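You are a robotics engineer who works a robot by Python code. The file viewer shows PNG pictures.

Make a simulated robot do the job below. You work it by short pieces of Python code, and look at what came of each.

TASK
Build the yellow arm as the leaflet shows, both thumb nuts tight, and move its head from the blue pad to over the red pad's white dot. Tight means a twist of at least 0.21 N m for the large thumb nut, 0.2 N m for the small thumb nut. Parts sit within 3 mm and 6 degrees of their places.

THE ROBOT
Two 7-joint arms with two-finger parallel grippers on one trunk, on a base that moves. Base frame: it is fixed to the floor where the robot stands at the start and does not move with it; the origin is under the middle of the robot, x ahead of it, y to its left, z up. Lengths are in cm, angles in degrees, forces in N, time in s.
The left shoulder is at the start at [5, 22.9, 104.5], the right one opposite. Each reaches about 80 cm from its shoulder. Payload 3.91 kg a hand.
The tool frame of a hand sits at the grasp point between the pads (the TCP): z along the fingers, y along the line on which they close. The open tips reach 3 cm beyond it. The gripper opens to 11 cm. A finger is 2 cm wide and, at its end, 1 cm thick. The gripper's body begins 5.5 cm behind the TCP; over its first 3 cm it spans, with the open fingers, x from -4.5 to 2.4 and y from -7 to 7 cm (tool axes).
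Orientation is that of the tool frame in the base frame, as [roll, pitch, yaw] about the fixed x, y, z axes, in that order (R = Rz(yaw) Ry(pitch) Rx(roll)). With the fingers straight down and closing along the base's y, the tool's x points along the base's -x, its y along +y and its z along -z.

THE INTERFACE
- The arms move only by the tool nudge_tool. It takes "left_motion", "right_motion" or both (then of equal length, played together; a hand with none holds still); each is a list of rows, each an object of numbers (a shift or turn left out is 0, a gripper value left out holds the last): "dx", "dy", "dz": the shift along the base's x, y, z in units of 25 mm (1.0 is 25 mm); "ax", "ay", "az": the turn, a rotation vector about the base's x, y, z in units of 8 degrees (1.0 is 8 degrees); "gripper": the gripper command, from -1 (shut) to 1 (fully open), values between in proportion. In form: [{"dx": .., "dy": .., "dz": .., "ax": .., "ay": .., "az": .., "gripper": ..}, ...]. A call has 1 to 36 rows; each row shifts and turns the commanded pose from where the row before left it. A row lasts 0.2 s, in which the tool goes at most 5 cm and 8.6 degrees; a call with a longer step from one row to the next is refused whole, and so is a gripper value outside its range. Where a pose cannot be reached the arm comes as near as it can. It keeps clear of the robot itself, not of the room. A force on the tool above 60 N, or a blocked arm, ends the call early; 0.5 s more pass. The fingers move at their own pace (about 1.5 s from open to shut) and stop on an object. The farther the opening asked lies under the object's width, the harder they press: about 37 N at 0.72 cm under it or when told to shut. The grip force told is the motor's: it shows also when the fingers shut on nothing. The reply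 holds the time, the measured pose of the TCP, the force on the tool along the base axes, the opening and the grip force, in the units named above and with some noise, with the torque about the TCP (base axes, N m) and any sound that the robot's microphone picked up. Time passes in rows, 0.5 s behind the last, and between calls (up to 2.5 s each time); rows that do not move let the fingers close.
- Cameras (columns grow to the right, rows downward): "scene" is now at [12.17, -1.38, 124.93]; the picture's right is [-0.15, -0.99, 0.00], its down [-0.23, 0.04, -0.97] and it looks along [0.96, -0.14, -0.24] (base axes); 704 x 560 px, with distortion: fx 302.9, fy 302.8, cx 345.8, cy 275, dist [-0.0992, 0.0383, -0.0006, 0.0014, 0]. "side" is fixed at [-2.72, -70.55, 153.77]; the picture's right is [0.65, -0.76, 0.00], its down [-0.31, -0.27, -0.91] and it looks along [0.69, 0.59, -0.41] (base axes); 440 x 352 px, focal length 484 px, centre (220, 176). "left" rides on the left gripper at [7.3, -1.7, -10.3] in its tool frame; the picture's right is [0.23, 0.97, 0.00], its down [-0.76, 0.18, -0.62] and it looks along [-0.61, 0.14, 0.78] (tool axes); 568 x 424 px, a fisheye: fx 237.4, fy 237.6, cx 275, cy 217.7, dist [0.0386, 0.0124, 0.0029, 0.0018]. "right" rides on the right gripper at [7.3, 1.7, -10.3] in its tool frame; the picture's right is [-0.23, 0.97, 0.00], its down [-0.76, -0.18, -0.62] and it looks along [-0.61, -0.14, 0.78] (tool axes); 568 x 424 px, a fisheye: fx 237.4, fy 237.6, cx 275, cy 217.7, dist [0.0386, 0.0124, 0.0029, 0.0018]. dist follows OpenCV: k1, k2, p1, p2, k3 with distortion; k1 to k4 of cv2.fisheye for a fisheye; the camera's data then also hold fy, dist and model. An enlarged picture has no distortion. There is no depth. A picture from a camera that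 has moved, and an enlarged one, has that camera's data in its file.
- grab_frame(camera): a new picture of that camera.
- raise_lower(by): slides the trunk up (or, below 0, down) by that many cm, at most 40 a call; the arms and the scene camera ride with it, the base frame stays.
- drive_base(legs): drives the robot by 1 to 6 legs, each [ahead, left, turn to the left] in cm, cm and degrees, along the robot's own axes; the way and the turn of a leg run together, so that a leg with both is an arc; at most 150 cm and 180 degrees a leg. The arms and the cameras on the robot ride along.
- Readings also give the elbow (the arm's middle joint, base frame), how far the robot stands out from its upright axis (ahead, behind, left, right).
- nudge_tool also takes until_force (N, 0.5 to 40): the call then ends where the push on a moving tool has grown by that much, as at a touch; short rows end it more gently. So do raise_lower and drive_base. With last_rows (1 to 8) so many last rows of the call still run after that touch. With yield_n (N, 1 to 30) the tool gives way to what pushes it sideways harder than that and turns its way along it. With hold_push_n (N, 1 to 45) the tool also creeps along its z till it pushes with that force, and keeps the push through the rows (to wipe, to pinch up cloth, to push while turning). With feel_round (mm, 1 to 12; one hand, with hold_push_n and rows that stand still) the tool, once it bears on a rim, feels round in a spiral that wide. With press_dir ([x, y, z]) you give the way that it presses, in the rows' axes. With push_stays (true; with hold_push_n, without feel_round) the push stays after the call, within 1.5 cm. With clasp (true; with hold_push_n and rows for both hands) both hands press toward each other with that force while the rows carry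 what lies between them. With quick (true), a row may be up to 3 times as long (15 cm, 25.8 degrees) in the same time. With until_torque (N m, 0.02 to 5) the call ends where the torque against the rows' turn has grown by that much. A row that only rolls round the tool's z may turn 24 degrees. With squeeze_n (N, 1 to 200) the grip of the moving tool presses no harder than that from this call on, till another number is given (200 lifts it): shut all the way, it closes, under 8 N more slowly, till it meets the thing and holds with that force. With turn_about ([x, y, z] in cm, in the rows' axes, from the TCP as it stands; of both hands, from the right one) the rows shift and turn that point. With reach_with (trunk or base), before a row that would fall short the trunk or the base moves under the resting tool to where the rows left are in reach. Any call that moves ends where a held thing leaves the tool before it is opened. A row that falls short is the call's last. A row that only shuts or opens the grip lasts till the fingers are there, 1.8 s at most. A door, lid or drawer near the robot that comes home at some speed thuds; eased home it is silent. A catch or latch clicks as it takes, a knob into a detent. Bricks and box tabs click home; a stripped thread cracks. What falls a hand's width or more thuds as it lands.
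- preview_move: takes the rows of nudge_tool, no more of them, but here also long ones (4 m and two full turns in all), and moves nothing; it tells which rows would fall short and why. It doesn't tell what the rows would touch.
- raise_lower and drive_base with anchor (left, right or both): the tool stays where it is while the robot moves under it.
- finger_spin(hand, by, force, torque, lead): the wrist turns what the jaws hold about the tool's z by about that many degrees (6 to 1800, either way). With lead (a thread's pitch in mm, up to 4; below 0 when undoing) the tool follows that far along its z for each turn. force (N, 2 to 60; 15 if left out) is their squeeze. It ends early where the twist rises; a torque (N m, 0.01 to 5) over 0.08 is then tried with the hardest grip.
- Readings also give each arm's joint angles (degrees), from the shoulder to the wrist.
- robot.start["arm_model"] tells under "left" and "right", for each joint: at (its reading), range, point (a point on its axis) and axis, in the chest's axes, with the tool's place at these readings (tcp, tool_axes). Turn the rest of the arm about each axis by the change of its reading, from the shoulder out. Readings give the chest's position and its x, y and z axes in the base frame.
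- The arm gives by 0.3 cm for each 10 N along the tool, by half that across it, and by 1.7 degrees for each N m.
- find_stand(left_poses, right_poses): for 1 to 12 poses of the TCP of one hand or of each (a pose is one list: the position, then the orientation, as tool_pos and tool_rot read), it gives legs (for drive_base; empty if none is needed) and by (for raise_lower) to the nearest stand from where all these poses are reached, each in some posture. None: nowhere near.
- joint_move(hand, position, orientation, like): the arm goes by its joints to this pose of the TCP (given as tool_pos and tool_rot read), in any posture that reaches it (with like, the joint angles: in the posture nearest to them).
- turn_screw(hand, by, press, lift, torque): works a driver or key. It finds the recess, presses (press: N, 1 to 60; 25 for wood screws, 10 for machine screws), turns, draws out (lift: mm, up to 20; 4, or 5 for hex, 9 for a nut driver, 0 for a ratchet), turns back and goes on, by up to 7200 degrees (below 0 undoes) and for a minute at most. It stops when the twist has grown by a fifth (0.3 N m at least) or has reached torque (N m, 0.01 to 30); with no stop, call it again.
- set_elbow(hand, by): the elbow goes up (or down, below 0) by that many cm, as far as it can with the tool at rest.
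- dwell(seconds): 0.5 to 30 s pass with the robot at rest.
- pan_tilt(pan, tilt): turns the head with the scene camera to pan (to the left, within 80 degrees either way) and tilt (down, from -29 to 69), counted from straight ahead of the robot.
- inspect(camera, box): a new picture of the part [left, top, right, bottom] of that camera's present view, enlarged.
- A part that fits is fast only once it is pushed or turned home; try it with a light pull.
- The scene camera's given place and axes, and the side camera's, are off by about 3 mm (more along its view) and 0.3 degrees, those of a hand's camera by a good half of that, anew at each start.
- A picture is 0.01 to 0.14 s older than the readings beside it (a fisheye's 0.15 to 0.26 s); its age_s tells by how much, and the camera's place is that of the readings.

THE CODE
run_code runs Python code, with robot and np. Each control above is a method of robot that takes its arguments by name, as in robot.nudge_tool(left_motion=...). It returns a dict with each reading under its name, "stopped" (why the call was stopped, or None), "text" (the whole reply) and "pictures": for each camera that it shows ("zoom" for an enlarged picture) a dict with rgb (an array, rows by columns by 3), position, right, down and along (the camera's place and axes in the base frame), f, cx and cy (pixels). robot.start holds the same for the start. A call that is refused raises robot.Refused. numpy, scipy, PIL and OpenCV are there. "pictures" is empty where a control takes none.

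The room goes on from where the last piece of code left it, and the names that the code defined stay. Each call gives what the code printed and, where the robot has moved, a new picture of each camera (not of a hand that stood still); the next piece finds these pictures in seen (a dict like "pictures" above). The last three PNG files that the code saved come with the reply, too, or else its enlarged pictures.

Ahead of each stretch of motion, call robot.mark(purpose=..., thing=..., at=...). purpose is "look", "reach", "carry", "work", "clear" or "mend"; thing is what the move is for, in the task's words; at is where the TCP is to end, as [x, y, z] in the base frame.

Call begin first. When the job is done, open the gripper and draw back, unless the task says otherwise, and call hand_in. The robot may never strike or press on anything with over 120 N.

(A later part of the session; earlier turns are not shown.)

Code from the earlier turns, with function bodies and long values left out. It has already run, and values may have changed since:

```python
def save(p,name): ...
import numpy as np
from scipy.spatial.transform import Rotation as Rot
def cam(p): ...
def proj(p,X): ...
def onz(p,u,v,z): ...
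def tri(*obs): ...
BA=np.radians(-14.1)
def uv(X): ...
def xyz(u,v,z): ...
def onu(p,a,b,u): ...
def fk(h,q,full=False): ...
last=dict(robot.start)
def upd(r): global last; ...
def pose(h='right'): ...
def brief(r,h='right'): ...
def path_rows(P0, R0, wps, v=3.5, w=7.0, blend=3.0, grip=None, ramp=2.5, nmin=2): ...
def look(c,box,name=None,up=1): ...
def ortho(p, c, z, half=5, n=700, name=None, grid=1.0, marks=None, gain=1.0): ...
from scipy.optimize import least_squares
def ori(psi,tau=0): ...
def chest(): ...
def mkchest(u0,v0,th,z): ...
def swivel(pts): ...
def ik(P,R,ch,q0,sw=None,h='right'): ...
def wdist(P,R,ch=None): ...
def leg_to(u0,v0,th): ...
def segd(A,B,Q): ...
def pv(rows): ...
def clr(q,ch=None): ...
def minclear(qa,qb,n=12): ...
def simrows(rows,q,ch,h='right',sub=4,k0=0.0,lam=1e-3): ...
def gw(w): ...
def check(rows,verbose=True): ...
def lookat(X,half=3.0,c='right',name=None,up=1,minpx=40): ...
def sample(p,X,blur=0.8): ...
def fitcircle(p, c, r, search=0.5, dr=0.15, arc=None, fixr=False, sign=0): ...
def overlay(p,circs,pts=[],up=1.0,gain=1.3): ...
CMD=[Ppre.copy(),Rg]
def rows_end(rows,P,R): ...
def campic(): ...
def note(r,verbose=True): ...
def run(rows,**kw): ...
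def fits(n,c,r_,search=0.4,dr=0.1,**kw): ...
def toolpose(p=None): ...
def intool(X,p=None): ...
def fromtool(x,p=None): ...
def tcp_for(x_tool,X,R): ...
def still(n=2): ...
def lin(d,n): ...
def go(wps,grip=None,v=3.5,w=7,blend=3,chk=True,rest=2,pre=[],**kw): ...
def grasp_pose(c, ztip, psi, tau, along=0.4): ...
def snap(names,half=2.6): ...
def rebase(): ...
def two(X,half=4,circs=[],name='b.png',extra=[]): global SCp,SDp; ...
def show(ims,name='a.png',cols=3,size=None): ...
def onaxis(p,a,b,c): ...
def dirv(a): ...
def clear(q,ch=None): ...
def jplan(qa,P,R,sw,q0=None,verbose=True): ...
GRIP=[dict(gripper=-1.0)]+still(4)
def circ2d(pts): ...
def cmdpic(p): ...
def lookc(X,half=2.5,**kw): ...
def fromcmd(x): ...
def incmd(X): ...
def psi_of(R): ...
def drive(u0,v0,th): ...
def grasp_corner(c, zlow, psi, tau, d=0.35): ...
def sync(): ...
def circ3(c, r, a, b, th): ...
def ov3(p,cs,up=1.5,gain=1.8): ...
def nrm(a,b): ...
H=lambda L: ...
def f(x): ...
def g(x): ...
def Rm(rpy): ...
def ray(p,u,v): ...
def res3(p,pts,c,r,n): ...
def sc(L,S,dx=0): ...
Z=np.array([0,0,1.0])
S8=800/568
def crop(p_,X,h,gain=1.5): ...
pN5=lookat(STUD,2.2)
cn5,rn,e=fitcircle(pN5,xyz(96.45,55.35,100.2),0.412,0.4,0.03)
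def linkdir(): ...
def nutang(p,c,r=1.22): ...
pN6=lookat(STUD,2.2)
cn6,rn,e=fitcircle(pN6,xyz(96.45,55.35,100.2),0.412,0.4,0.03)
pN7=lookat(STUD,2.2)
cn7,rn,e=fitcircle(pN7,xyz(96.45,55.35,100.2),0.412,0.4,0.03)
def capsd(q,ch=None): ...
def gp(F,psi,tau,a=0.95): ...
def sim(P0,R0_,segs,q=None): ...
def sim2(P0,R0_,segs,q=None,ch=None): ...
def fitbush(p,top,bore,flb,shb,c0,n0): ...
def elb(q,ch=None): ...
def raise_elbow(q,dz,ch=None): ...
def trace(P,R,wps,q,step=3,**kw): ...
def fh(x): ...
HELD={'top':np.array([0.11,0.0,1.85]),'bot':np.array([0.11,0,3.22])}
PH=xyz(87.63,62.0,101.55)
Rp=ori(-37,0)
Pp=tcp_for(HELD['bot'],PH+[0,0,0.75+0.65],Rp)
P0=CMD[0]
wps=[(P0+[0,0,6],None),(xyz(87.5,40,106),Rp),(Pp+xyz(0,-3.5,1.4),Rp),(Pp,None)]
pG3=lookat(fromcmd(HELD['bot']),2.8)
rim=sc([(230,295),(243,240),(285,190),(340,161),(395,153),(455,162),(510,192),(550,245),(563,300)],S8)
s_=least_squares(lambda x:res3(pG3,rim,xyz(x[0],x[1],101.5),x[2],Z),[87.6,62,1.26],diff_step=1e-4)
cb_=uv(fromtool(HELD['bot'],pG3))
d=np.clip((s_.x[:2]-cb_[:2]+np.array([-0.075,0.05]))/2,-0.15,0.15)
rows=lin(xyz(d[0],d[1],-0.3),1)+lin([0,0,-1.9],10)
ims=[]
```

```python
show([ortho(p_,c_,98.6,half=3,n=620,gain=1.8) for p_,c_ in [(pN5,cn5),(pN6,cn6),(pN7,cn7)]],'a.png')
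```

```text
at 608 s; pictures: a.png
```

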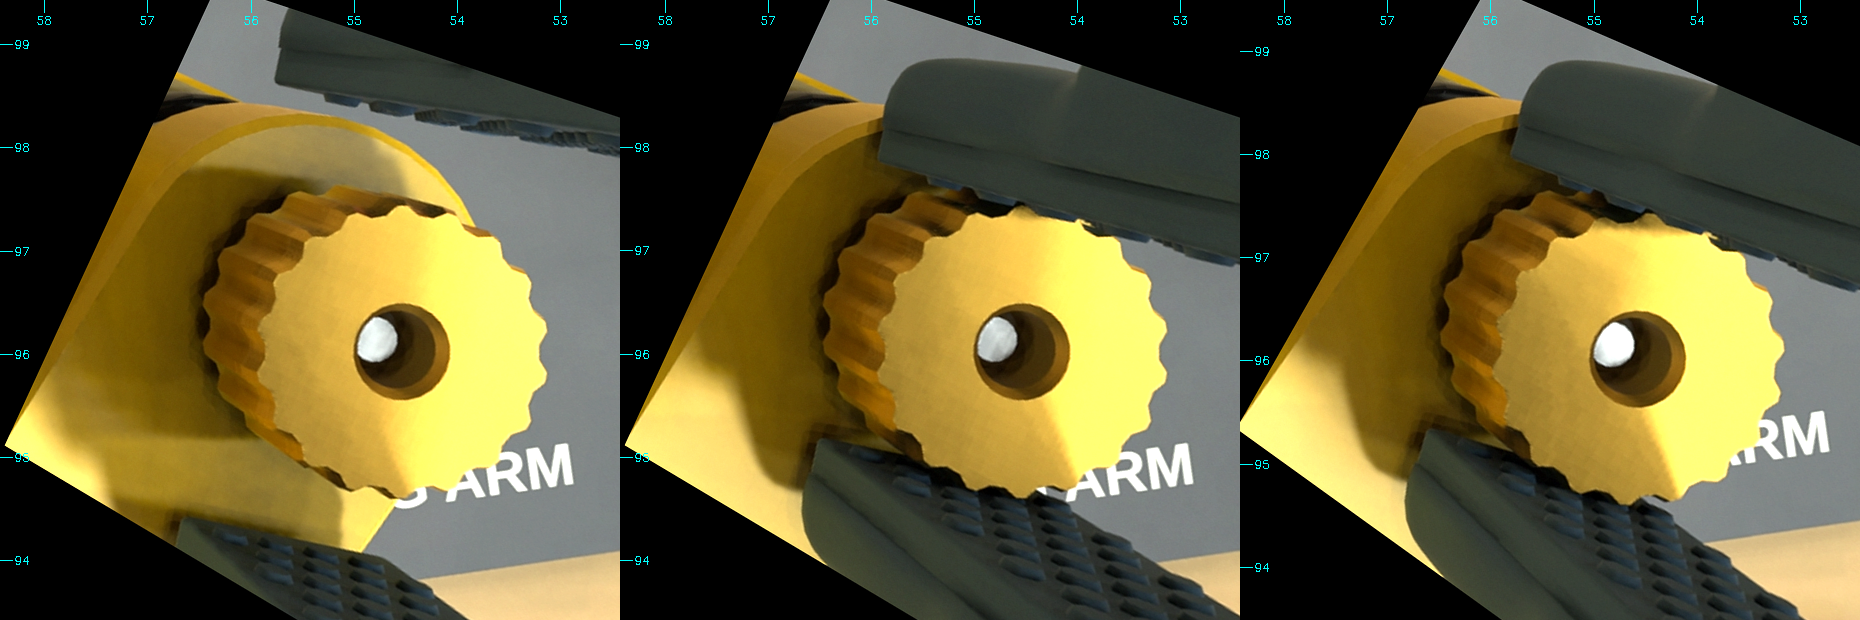

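```python
sync();P0,R0c=CMD
c0,C0=chest();print(uv(c0),np.degrees(np.arctan2(C0[1,0],C0[0,0])-BA),leg_to(25.3,39.6,75),uv(last['left_tool_pos']))
def chest_at(u0,v0,th): return xyz(u0,v0,c0[2]),Rot.from_euler('z',th+np.degrees(BA),degrees=True).as_matrix()
def track(q,P,R,ch):
    q=np.array(q,float);c,C=ch;Pd=C.T@(P-c);Rd=Rot.from_matrix(C.T@R.as_matrix())
    for it in range(6):
        p,T,pts,ax=fk('right',q,True);J=np.vstack([np.cross(ax,p-pts).T/100,ax.T*0.3]);e=np.concatenate([(Pd-p)/100,(Rd*Rot.from_matrix(T).inv()).as_rotvec()*0.3])
        q=q+np.degrees(J.T@np.linalg.solve(J@J.T+1e-6*np.eye(6),e))
    return q
q=np.array(last['right_joint angles']);Pa=P0+xyz(3,0,4.5);Ra=ori(-60,0)
o,e=simrows(path_rows(P0,R0c,[(P0+[0,0,3],None),(Pa,Ra)]),q,chest());q=o[-1]
p_,T_=fk('right',q);Pm_=C0@p_+c0;Rm_=Rot.from_matrix(C0@T_)
u0,v0,_=uv(c0);th0=np.degrees(np.arctan2(C0[1,0],C0[0,0])-BA)
for a in np.linspace(0,1,13):
    ch=chest_at(u0+(25.3-u0)*a,v0+(39.6-v0)*a,th0+(75-th0)*a);q=track(q,Pm_,Rm_,ch)
print('after drive',q.round(0),elb(q,ch),clear(q,ch))
NL=xyz(100.7,66.6,96.6)
segs=[[(NL+xyz(-3,-1,11),ori(-105,0)),(NL+[0,0,7],ori(-108,0)),(NL+[0,0,2],None)],[(NL+[0,0,8],None),(P0+xyz(3,1,4.5),ori(-65,0)),(P0+[0,0,3],ori(-60,0)),(P0-[0,0,1],None)],[(xyz(92,52,103.7),ori(-45,0)),(xyz(101.45,46.2,103.7),ori(-25,0))],[(xyz(101.45,46.2,109),None),(xyz(94,38,112),None)]]
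res=sim2(Pa,Ra,segs,q=q,ch=ch);print(res[:7],*res[7])
```

```text
[ 25.16  27.29 127.72] 70.01582560039576 [11.785152236283755, 3.5665909253573953, 4.984174399604247] [  6.84  64.94 112.6 ]
after drive [ 48.  85. -43.  84. -94.  94. -48.] (array([ 79.,  34., 126.]), array([ 91.,  62., 128.])) {'leaf': np.float64(11.5), 'wall': np.float64(16.8), 'left': np.float64(13.4), 'shelf': np.float64(6.3), 'tcp': array([ 91.,  62., 109.])}
(44, np.float64(0.0), {'leaf': 5.5, 'wall': 6.4, 'shelf': 1.8}, 666, 11, array([  34.,   57.,  -71.,   30., -115.,   68., -115.]), array([ 65., 126., -41.,  92., -64.,  99., -21.])) [  61.   57.  -45.   30. -115.   87.  -29.] [ 39.  87. -46.  90. -92.  83. -42.] [  35.  100.  -60.   65.  -72.   72. -115.] [  44.  126.  -71.   92.  -64.   70. -115.]
at 608 s; pictures: none, as the robot has not moved
```

```python
import inspect as _insp
p1=robot.grab_frame(camera='side'); p2=robot.grab_frame(camera='scene'); p3=robot.grab_frame(camera='right')
print(p3['text'])
```

```text
taken
at 608 s; pictures: none, as the robot has not moved
```

```python
show([p1['pictures']['side']['rgb'],p2['pictures']['scene']['rgb'],p3['pictures']['right']['rgb']],name='a.png',cols=3)
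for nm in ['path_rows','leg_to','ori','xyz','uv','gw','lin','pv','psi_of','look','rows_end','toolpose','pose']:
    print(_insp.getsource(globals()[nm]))
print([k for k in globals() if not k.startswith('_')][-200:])
import os;print([f for f in os.listdir('.') if f.endswith('png')])
```

```text
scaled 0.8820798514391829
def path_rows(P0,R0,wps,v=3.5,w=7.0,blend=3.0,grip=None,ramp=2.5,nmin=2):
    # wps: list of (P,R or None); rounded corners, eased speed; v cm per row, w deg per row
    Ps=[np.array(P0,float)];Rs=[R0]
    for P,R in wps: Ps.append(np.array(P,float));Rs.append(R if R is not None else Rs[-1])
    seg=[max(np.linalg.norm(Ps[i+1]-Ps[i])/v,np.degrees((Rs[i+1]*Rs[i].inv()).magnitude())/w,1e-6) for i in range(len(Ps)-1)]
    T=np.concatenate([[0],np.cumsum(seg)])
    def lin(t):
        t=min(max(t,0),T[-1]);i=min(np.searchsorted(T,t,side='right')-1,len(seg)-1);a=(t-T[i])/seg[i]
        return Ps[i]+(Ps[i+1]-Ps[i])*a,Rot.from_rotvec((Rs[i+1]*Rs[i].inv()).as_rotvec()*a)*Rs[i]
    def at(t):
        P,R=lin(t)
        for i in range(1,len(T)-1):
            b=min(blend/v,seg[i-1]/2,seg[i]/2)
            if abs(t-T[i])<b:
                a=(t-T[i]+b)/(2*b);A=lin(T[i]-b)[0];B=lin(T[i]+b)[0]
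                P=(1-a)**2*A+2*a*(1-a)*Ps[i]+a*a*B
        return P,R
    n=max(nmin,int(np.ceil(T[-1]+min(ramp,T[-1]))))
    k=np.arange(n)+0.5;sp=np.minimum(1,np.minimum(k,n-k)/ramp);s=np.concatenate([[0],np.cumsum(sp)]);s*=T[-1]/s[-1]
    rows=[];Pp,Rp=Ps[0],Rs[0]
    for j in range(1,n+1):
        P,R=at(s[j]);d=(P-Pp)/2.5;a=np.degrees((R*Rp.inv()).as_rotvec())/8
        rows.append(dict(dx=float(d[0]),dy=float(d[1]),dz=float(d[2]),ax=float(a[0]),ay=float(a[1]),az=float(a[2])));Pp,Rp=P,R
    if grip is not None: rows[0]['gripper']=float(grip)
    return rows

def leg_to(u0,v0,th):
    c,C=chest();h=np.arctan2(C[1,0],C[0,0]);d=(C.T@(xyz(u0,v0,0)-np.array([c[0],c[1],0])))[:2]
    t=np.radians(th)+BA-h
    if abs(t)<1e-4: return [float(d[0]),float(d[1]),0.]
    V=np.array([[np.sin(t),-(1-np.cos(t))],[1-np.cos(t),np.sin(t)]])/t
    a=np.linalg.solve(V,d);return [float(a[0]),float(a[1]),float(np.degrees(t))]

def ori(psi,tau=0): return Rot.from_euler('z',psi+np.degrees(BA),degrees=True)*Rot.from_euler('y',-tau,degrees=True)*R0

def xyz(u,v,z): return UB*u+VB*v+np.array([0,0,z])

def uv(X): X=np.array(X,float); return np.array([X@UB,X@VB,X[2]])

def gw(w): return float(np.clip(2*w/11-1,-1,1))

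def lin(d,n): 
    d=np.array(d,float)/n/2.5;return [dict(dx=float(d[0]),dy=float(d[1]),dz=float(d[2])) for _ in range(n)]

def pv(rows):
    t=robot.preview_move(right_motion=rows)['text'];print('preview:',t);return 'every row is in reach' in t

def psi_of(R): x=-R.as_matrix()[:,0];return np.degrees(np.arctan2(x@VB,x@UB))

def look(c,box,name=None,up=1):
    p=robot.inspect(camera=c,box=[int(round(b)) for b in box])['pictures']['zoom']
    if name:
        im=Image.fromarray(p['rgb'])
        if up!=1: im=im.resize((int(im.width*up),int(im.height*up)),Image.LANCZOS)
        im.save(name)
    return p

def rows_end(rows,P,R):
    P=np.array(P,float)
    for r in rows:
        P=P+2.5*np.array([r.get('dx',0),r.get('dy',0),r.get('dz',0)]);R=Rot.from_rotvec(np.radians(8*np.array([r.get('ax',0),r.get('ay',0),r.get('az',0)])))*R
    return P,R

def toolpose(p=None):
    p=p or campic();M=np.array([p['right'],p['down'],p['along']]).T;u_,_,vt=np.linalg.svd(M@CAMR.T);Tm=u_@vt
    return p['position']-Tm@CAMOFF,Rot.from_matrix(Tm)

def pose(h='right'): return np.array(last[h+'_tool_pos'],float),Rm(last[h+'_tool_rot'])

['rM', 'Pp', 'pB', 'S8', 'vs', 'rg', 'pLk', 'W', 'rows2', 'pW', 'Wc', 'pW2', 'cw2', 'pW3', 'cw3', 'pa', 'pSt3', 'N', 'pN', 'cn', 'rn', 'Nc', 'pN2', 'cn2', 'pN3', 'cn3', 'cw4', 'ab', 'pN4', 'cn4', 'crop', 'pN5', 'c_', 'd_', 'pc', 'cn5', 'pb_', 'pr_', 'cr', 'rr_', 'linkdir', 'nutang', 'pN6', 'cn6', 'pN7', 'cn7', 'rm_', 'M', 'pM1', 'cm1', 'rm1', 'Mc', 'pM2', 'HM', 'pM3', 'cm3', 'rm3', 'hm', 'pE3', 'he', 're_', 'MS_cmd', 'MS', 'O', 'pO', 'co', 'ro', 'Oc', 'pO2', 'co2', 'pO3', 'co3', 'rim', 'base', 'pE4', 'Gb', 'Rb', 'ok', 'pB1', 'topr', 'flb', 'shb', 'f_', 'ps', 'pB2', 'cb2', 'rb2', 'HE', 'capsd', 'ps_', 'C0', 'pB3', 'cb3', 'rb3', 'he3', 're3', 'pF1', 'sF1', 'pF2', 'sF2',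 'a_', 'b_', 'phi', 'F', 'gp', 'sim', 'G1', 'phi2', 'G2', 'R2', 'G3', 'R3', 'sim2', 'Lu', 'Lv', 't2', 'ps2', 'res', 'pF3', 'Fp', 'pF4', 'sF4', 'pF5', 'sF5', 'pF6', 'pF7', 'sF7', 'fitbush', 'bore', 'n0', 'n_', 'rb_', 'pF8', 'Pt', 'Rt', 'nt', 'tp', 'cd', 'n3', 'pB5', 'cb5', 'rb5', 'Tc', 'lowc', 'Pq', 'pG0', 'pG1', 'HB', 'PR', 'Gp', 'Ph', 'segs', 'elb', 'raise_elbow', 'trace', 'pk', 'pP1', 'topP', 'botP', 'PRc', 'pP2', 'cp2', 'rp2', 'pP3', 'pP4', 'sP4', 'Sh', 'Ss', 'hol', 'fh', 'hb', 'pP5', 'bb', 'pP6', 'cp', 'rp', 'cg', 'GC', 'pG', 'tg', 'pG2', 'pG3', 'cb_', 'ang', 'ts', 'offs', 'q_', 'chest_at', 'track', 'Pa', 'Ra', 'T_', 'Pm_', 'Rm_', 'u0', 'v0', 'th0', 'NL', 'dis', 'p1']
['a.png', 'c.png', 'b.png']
at 608 s; pictures: a.png
```

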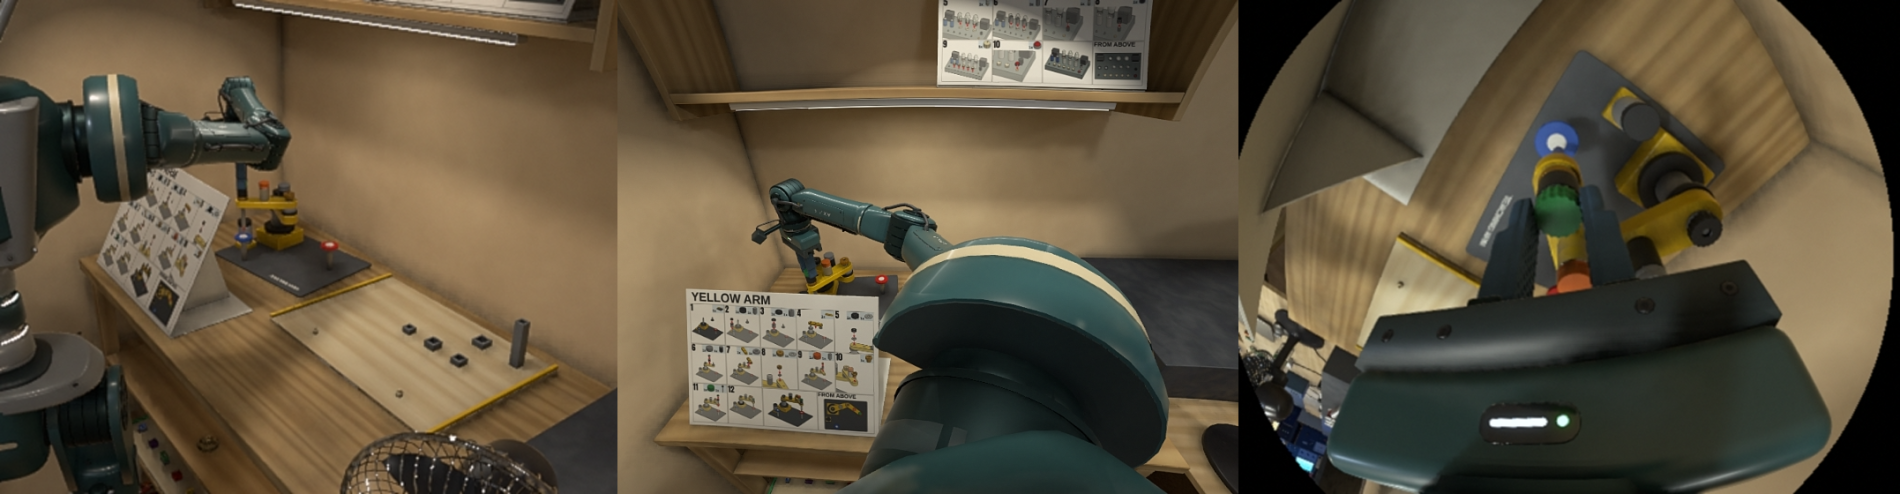

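```python
a=look('scene',[78,330,200,430]);b=look('scene',[180,330,302,430]);c=look('scene',[78,400,200,500]);d=look('scene',[180,400,302,500])
show([a['rgb'],b['rgb'],c['rgb'],d['rgb']],name='a.png',cols=2)
e=lookat(xyz(94,60,94),14,c='side');show([e['rgb']],name='b.png',cols=1)
```

```text
at 608 s; pictures: a.png, b.png
```

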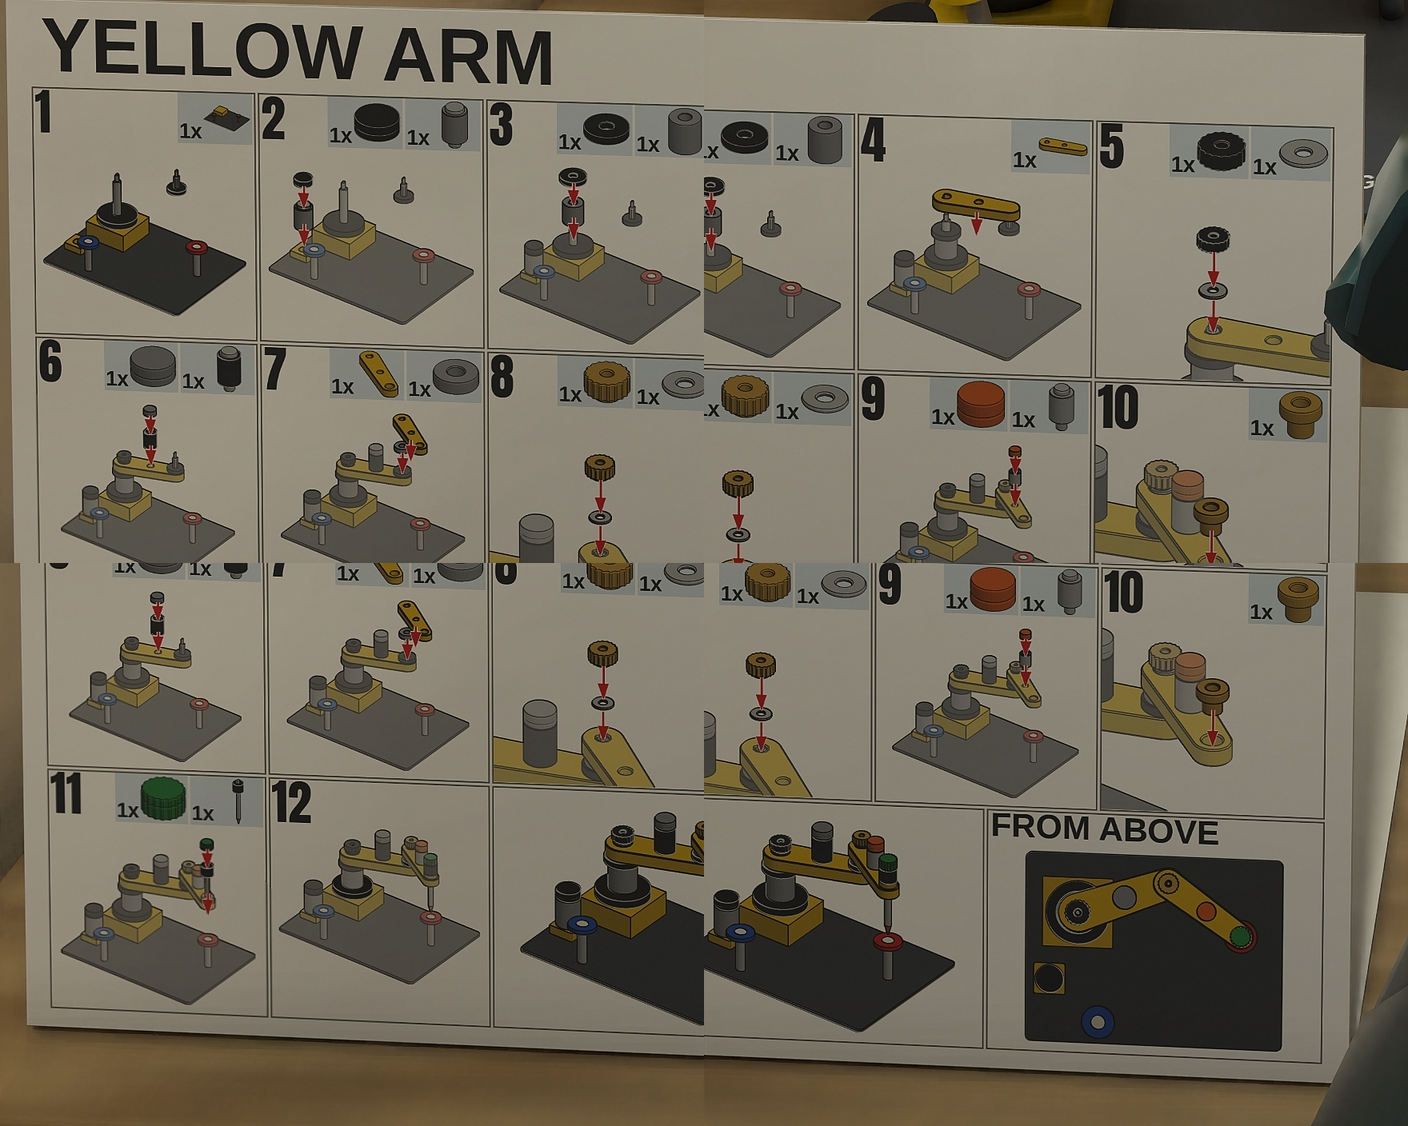

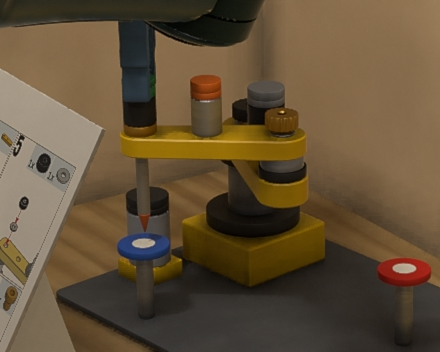

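```python
P0,R0c=CMD[0].copy(),CMD[1]
Pa=P0+xyz(3,0,4.5)
robot.mark(purpose='clear',thing='green cap',at=[float(x) for x in Pa])
r=go([(P0+[0,0,3.2],R0c),(Pa,ori(-60,0))],pre=[{'gripper':gw(4.6)}],v=2.5,w=7,blend=1.5,rest=1)
```

```text
rows 10 clear {'leaf': 6.9, 'wall': 16.8, 'left': 13.4, 'shelf': 6.3} maxerr 0.0 q end [  72.   49.  -50.   51. -116.  103.  -55.]
preview: every row is in reach
t 609.9 uv [ 90.82  61.94 109.2 ] meas-cmd [0.05 0.04 0.  ] rot err [0.12 0.19 0.  ] cam-cmd(tool) [  7.19   1.66 -10.27] F [0.07 1.36 0.3 ] M [-0.01 -0.   -0.03] w 4.62 gf 0.0
   q [72.5, 49.4, -50.3, 51.2, -115.6, 102.5, -54.9] elbow [ 76.64  36.01 122.33] chest z 127.73 stopped: None
at 610 s; pictures: scene, right, side
```

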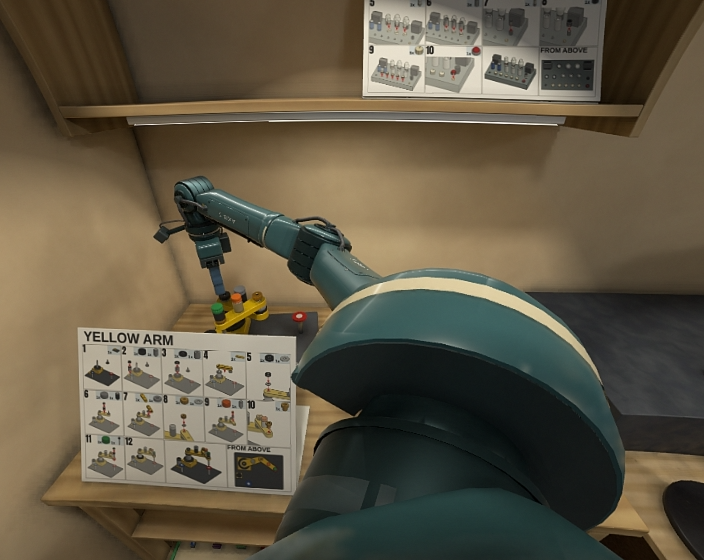

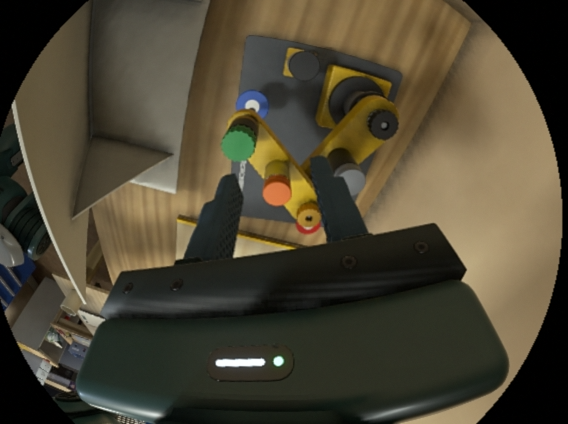

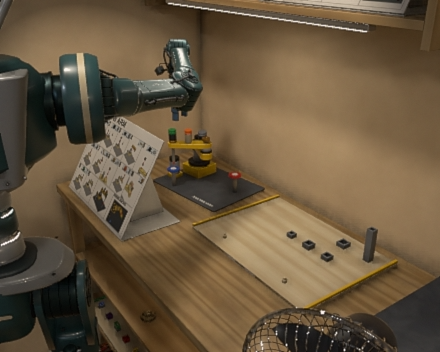

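```python
pA=lookat(xyz(94.5,62,98),9.5)
out=[]
for nm,c,r_ in [('large nut',xyz(100.7,66.6,96.7),1.5),('brass',xyz(96.45,55.35,100.2),1.05),('green',xyz(87.63,62.0,102.9),1.25),('orange',xyz(91.75,58.9,102.8),1.0),('grey',xyz(98.5,60.75,100.5),1.25),('blue dot',xyz(87.5,62,89.05),0.9)]:
    p=lookat(c,3)
    cc,rr,e=fitcircle(p,c,r_,search=0.4,dr=0.15);print(nm,uv(cc),round(rr,2),round(e,3));out.append(overlay(p,[(cc,rr)]))
show(out,name='a.png',cols=3)
show([pA['rgb']],name='b.png',cols=1)
```

```text
large nut [101.04  66.3   96.7 ] 1.54 0.019
brass [ 96.42  55.15 100.2 ] 1.24 0.023
green [ 87.8   61.93 102.9 ] 1.24 0.017
orange [ 91.82  58.66 102.8 ] 1.16 0.007
grey [ 98.57  60.56 100.5 ] 1.45 0.004
blue dot [87.59 61.96 89.05] 0.9 0.002
at 610 s; pictures: a.png, b.png
```

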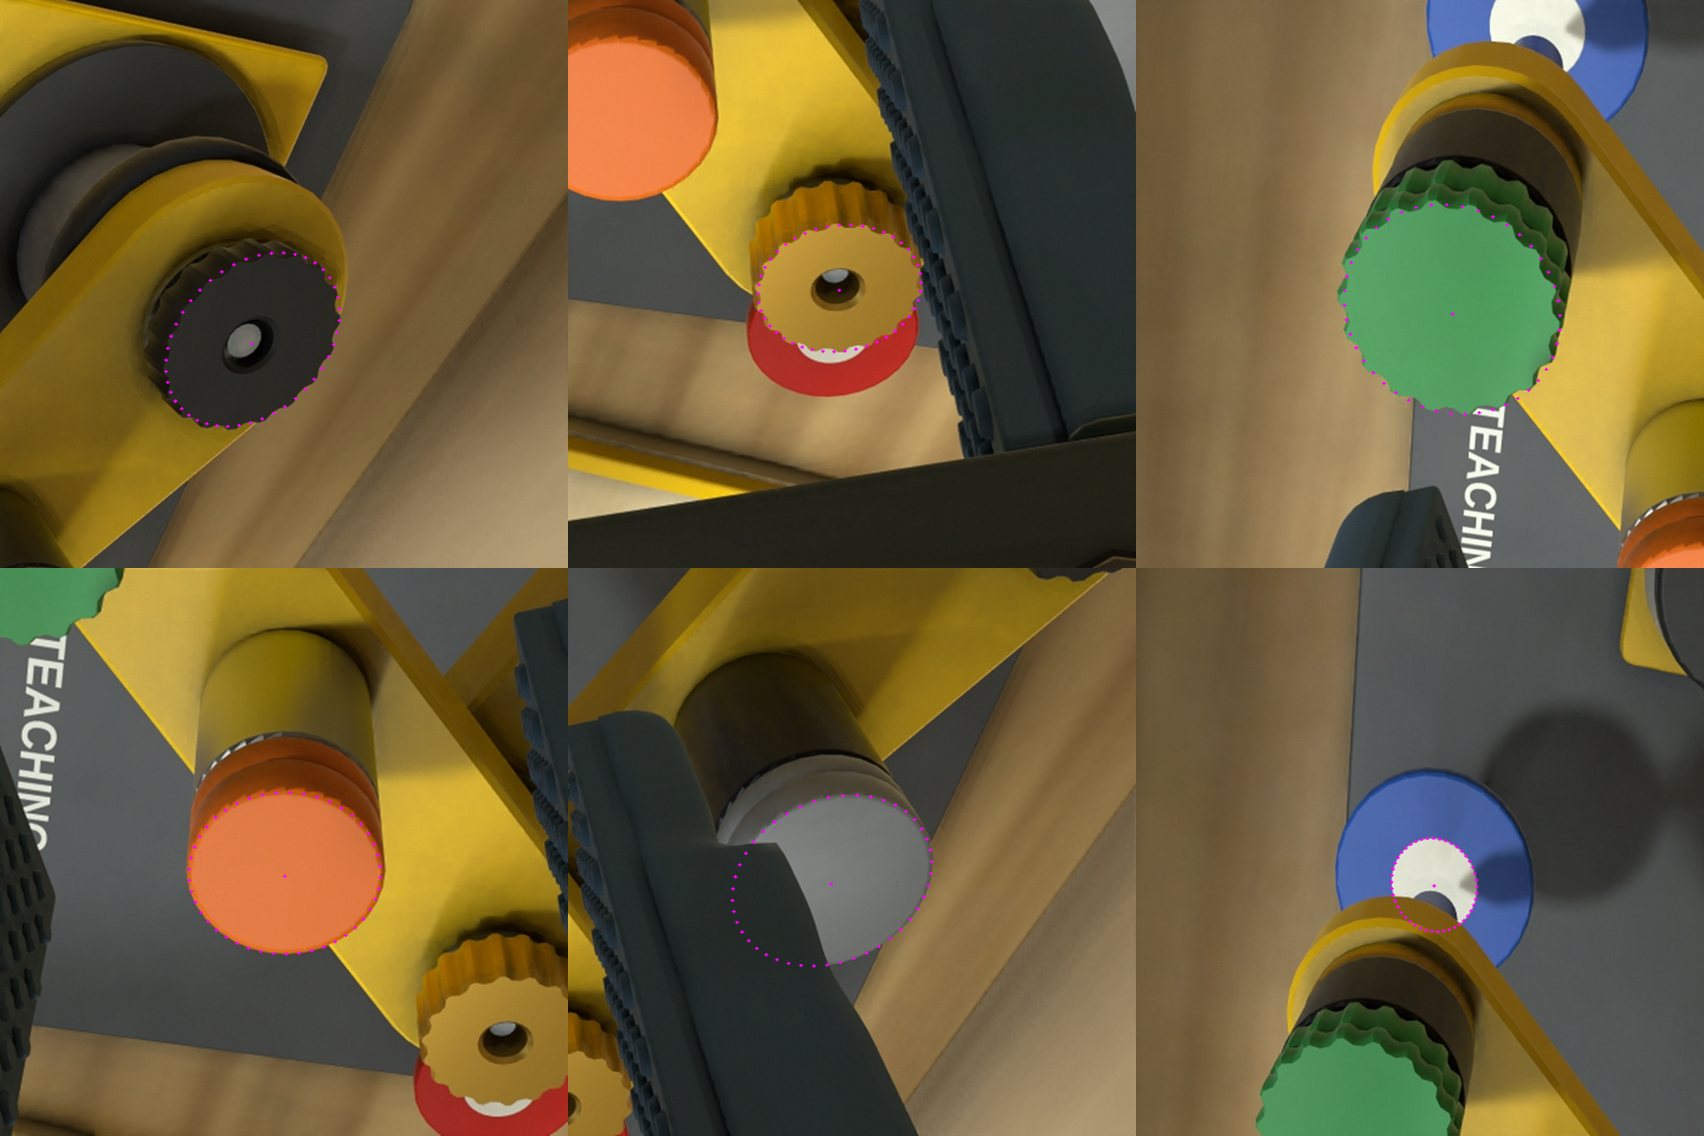

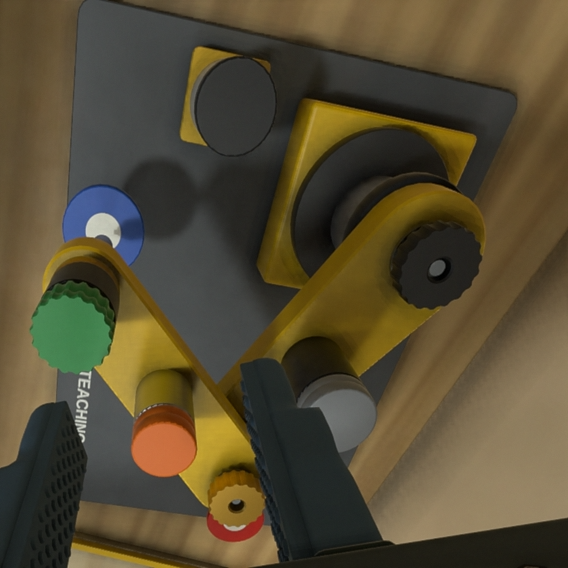

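```python
robot.mark(purpose='reach',thing='large thumb nut',at=[float(x) for x in xyz(100.8,66.5,98.6)])
lg=leg_to(25.3,39.6,75);print(lg)
r=robot.drive_base(legs=[lg],anchor='right');note(r);sync()
c1,C1=chest();print('base',uv(c1),np.degrees(np.arctan2(C1[1,0],C1[0,0])-BA),'left',uv(r['left_tool_pos']),'cmd',uv(CMD[0]),psi_of(CMD[1]))
```

```text
[11.761428657773564, 3.5876024758366616, 4.988919543807068]
t 613.0 uv [ 90.76  61.7  109.06] meas-cmd [-0.   -0.2  -0.14] rot err [-0.11  0.4   0.1 ] cam-cmd(tool) [  7.15   1.62 -10.14] F [-0.02 -0.32  1.2 ] M [-0.02  0.05 -0.01] w 4.62 gf 0.1
   q [48.8, 85.5, -44.9, 83.2, -93.1, 93.9, -48.7] elbow [ 79.77  34.01 126.34] chest z 127.69 stopped: None
base [ 25.26  39.31 127.69] 74.97694751343403 left [  3.85  75.37 112.53] cmd [ 90.73  61.72 109.06] -59.918053336769596
at 613 s; pictures: scene, left, side
```

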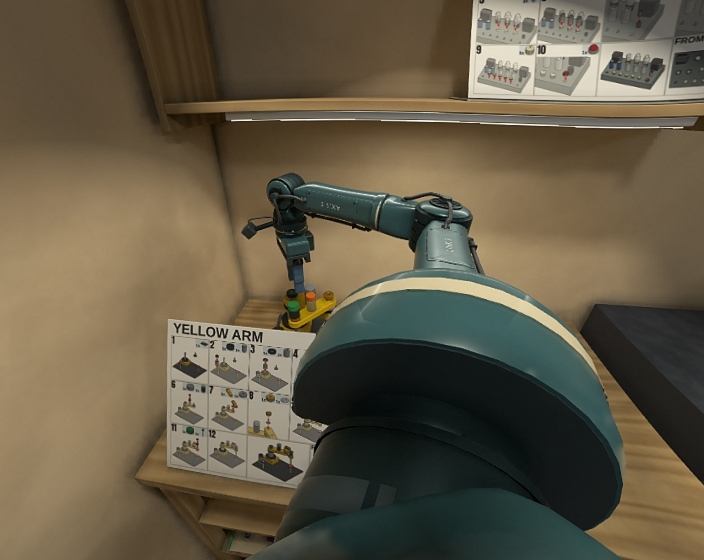

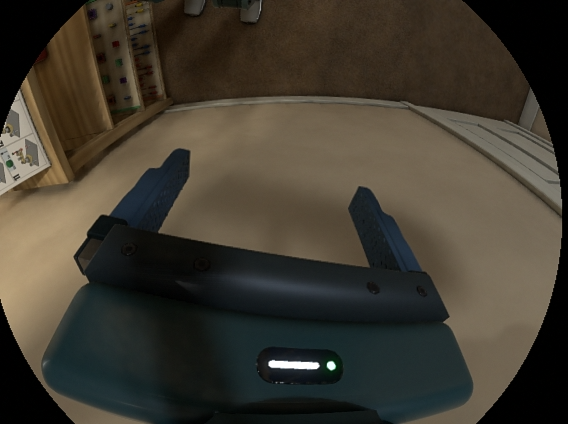

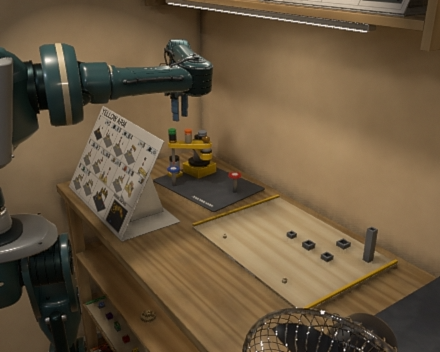

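```python
NLc=xyz(100.8,66.5,96.7)
wps=[(NLc+xyz(-3,-1,11),ori(-95,0)),(NLc+[0,0,6],ori(-108,0))]
trace(CMD[0],CMD[1],wps,np.array(last['right_joint angles']))
r=go(wps,v=2.8,w=7.5,blend=2.0,rest=3)
pN=lookat(NLc,3);cn,rn,e=fitcircle(pN,NLc,1.53,search=0.5,dr=0.12);print(uv(cn),rn,e,'tool',uv(toolpose(pN)[0]) if False else uv(toolpose()[0]))
two(NLc,5,circs=[(cn,rn)],extra=[overlay(pN,[(cn,rn)])])
```

```text
[ 49.  86. -45.  83. -93.  94. -49.] [ 79.  34. 126.] [ 91.  62. 128.] {'leaf': 11.5, 'wall': 16.7, 'shelf': 6.5}
    [ 52.  79. -44.  74. -98.  96. -41.] [ 80.  37. 124.] [ 93.  63. 127.] {'leaf': 10.6, 'wall': 13.6, 'shelf': 7.0}
    [  60.   69.  -44.   54. -109.   98.  -30.] [ 79.  42. 123.] [ 98.  65. 126.] {'leaf': 8.3, 'wall': 9.0, 'shelf': 8.3}
    [  65.   59.  -46.   33. -115.   91.  -28.] [ 78.  47. 122.] [101.  66. 122.] {'leaf': 7.0, 'wall': 6.2, 'shelf': 12.8}
    [  65.   59.  -46.   33. -115.   91.  -28.] [ 78.  47. 122.] [101.  66. 122.] {'leaf': 7.0, 'wall': 6.2, 'shelf': 12.8}
  err 0.0 9
rows 13 clear {'leaf': 7.0, 'wall': 6.2, 'left': 9.9, 'shelf': 6.5} maxerr 0.0 q end [  65.   59.  -46.   33. -115.   91.  -28.]
preview: every row is in reach
t 615.7 uv [100.74  66.58 102.76] meas-cmd [-0.06  0.08  0.06] rot err [-0.03  0.22 -0.  ] cam-cmd(tool) [  7.44   1.54 -10.39] F [-0.53  0.07 -0.1 ] M [ 0.02  0.   -0.02] w 4.62 gf 0.0
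   q [65.2, 59.3, -46.1, 33.2, -115.2, 91.5, -28.3] elbow [ 77.72  47.33 121.84] chest z 127.66 stopped: None
[100.77  66.75  96.7 ] 1.601273334554755 0.015931576358530486 tool [100.72  66.67 102.81]
scaled 0.7711038961038961
at 616 s; pictures: scene, right, side, b.png
```

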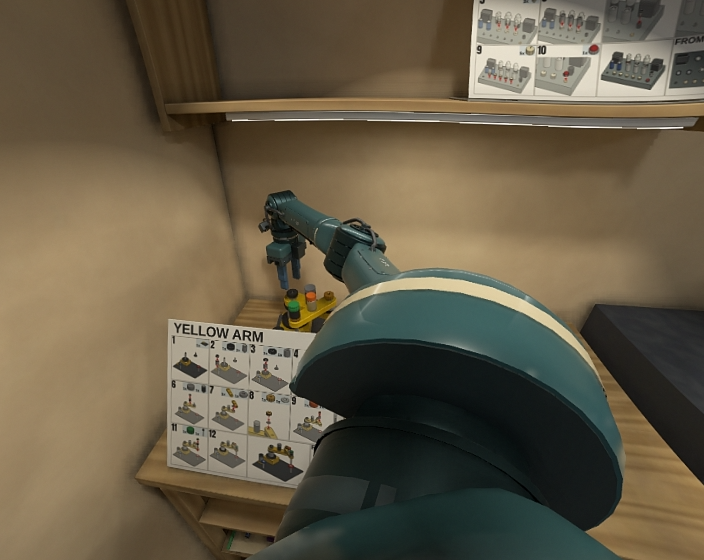

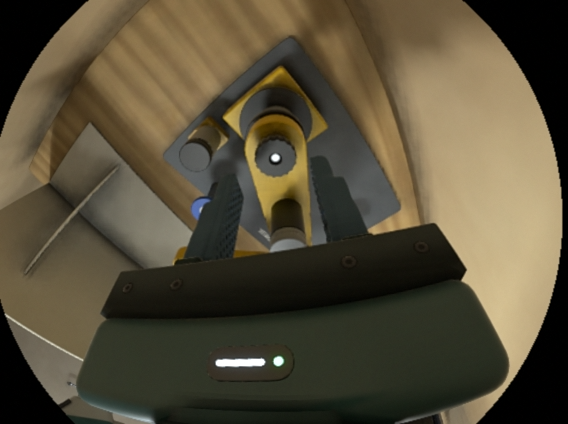

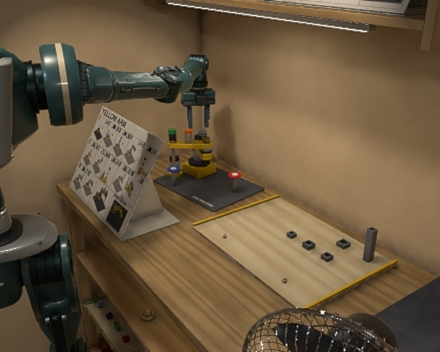

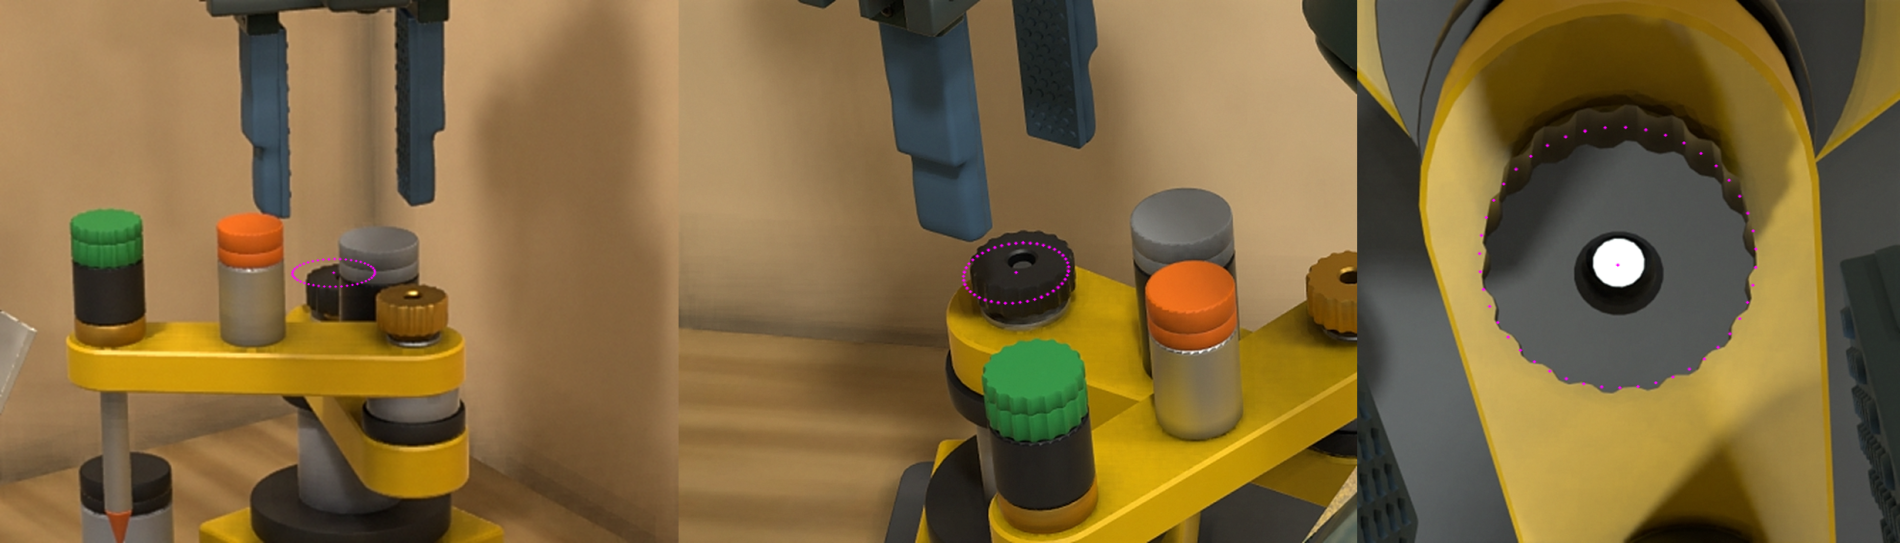

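```python
ch_,rh_,e=fitcircle(pN,cn+xyz(-0.03,-0.09,0),0.5,search=0.12,dr=0.05);print('hole',uv(ch_),rh_,e)
print('knurl',nutang(pN,ch_,1.47), nutang(pN,ch_,1.5))
X=np.array([ch_[0],ch_[1],98.6]);d=X-toolpose()[0];print(uv(d))
r=go([(CMD[0]+d,CMD[1])],v=1.6,rest=3)
pN2=lookat(ch_,3);ch2,rh2,e=fitcircle(pN2,ch_,0.5,search=0.2,dr=0.05);print('hole',uv(ch2),rh2,e,'tool',uv(toolpose()[0]))
print('knurl',nutang(pN2,ch2,1.47), nutang(pN2,ch2,1.5))
two(NLc,5,circs=[(ch2,rh2)],extra=[overlay(pN2,[(ch2,rh2),(ch2,1.53)])])
```

```text
hole [100.72  66.65  96.7 ] 0.5150198335867983 0.0021310652383436323
knurl [(-1.9, np.float64(0.5))] [(-5.0, np.float64(2.3))]
[-0.   -0.02 -4.21]
rows 9 clear {'leaf': 5.5, 'wall': 6.3, 'left': 9.7, 'shelf': 12.9} maxerr 0.0 q end [  62.   56.  -46.   28. -115.   86.  -31.]
preview: every row is in reach
t 617.6 uv [100.78  66.61  98.64] meas-cmd [-0.02  0.13  0.15] rot err [-0.03  0.22 -0.  ] cam-cmd(tool) [  7.35   1.71 -10.37] F [-0.83  0.41 -0.5 ] M [0.   0.03 0.01] w 4.62 gf 0.1
   q [62.3, 56.6, -46.3, 28.1, -114.3, 86.2, -30.4] elbow [ 77.    48.18 120.62] chest z 127.66 stopped: None
hole [100.83  66.49  96.7 ] 0.5132003201495818 0.003345988449361793 tool [100.83  66.51  98.59]
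knurl [(6.3, np.float64(1.0))] [(3.2, np.float64(2.4))]
scaled 0.7711038961038961
at 618 s; pictures: scene, right, side, b.png
```

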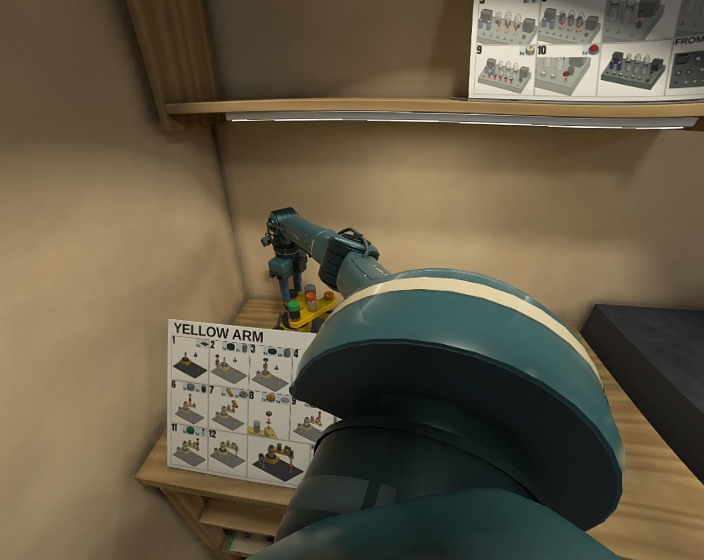

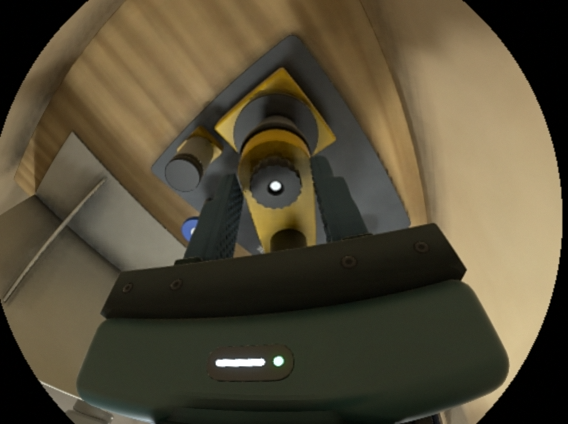

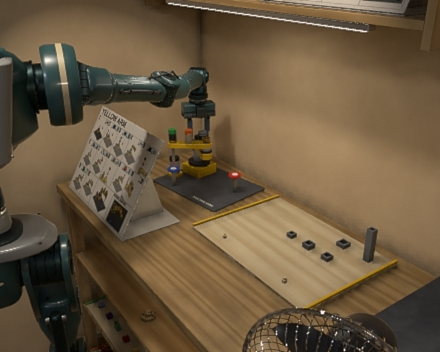

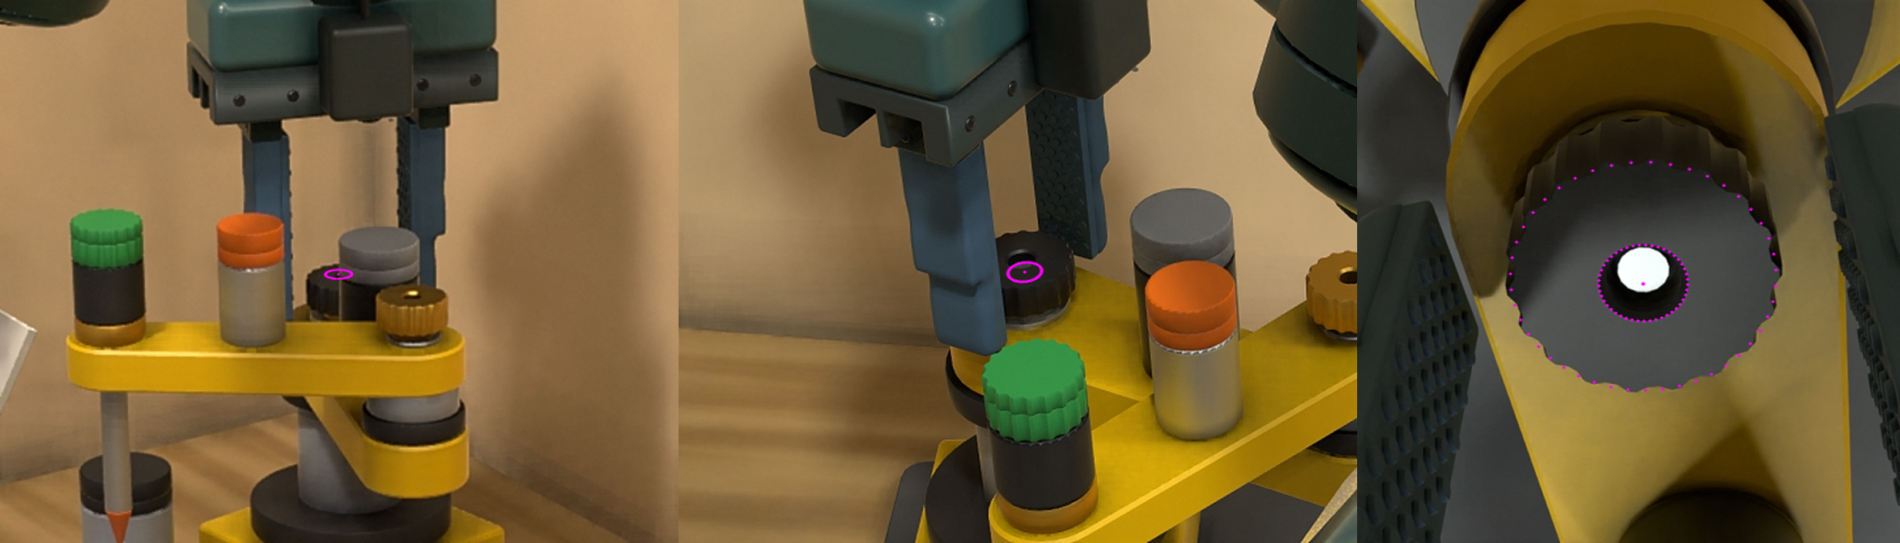

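```python
robot.mark(purpose='work',thing='large thumb nut',at=[float(x) for x in CMD[0]])
r=run(GRIP,squeeze_n=200)
M0=np.array(r['right_moment']);ps0=psi_of(pose()[1])
pN3=lookat(ch2,3)
assert 2.7<r['right_width']<3.3 and np.linalg.norm(r['right_wrist_force'])<15
r=run([dict(az=-0.0625)]*20+still(2),until_torque=0.26)
print('psi',ps0,psi_of(pose()[1]),'M0',M0,'M',r['right_moment'])
pN4=lookat(ch2,3)
show([pN2['rgb'],pN3['rgb'],pN4['rgb']],name='b.png')
```

```text
t 619.2 uv [100.81  66.6   98.66] meas-cmd [0.01 0.12 0.17] rot err [-0.06  0.13 -0.  ] cam-cmd(tool) [  7.34   1.74 -10.38] F [ 0.49 -0.29  1.2 ] M [ 0.06 -0.02 -0.06] w 3.06 gf 36.8
   q [62.3, 56.7, -46.3, 28.2, -114.3, 86.1, -30.4] elbow [ 77.09  48.06 120.59] chest z 127.66 stopped: None
t 620.3 uv [100.81  66.6   98.66] meas-cmd [0.01 0.12 0.17] rot err [-0.14  0.17  9.3 ] cam-cmd(tool) [  7.51   0.34 -10.3 ] F [0.1  0.02 0.5 ] M [-0.03  0.03 -0.05] w 3.06 gf 37.4
   q [62.3, 56.7, -46.4, 28.1, -114.3, 86.1, -29.8] elbow [ 77.01  48.04 120.44] chest z 127.66 stopped: stopped in row 4 (right hand): the torque grew by the amount asked; the commanded pose is now the measured one
   >> stopped in row 4 (right hand): the torque grew by the amount asked; the commanded pose is now the measured one
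psi -108.0 -108.7 M0 [ 0.05 -0.03 -0.06] M [-0.02, 0.04, -0.05]
at 620 s; pictures: scene, right, side, b.png
```

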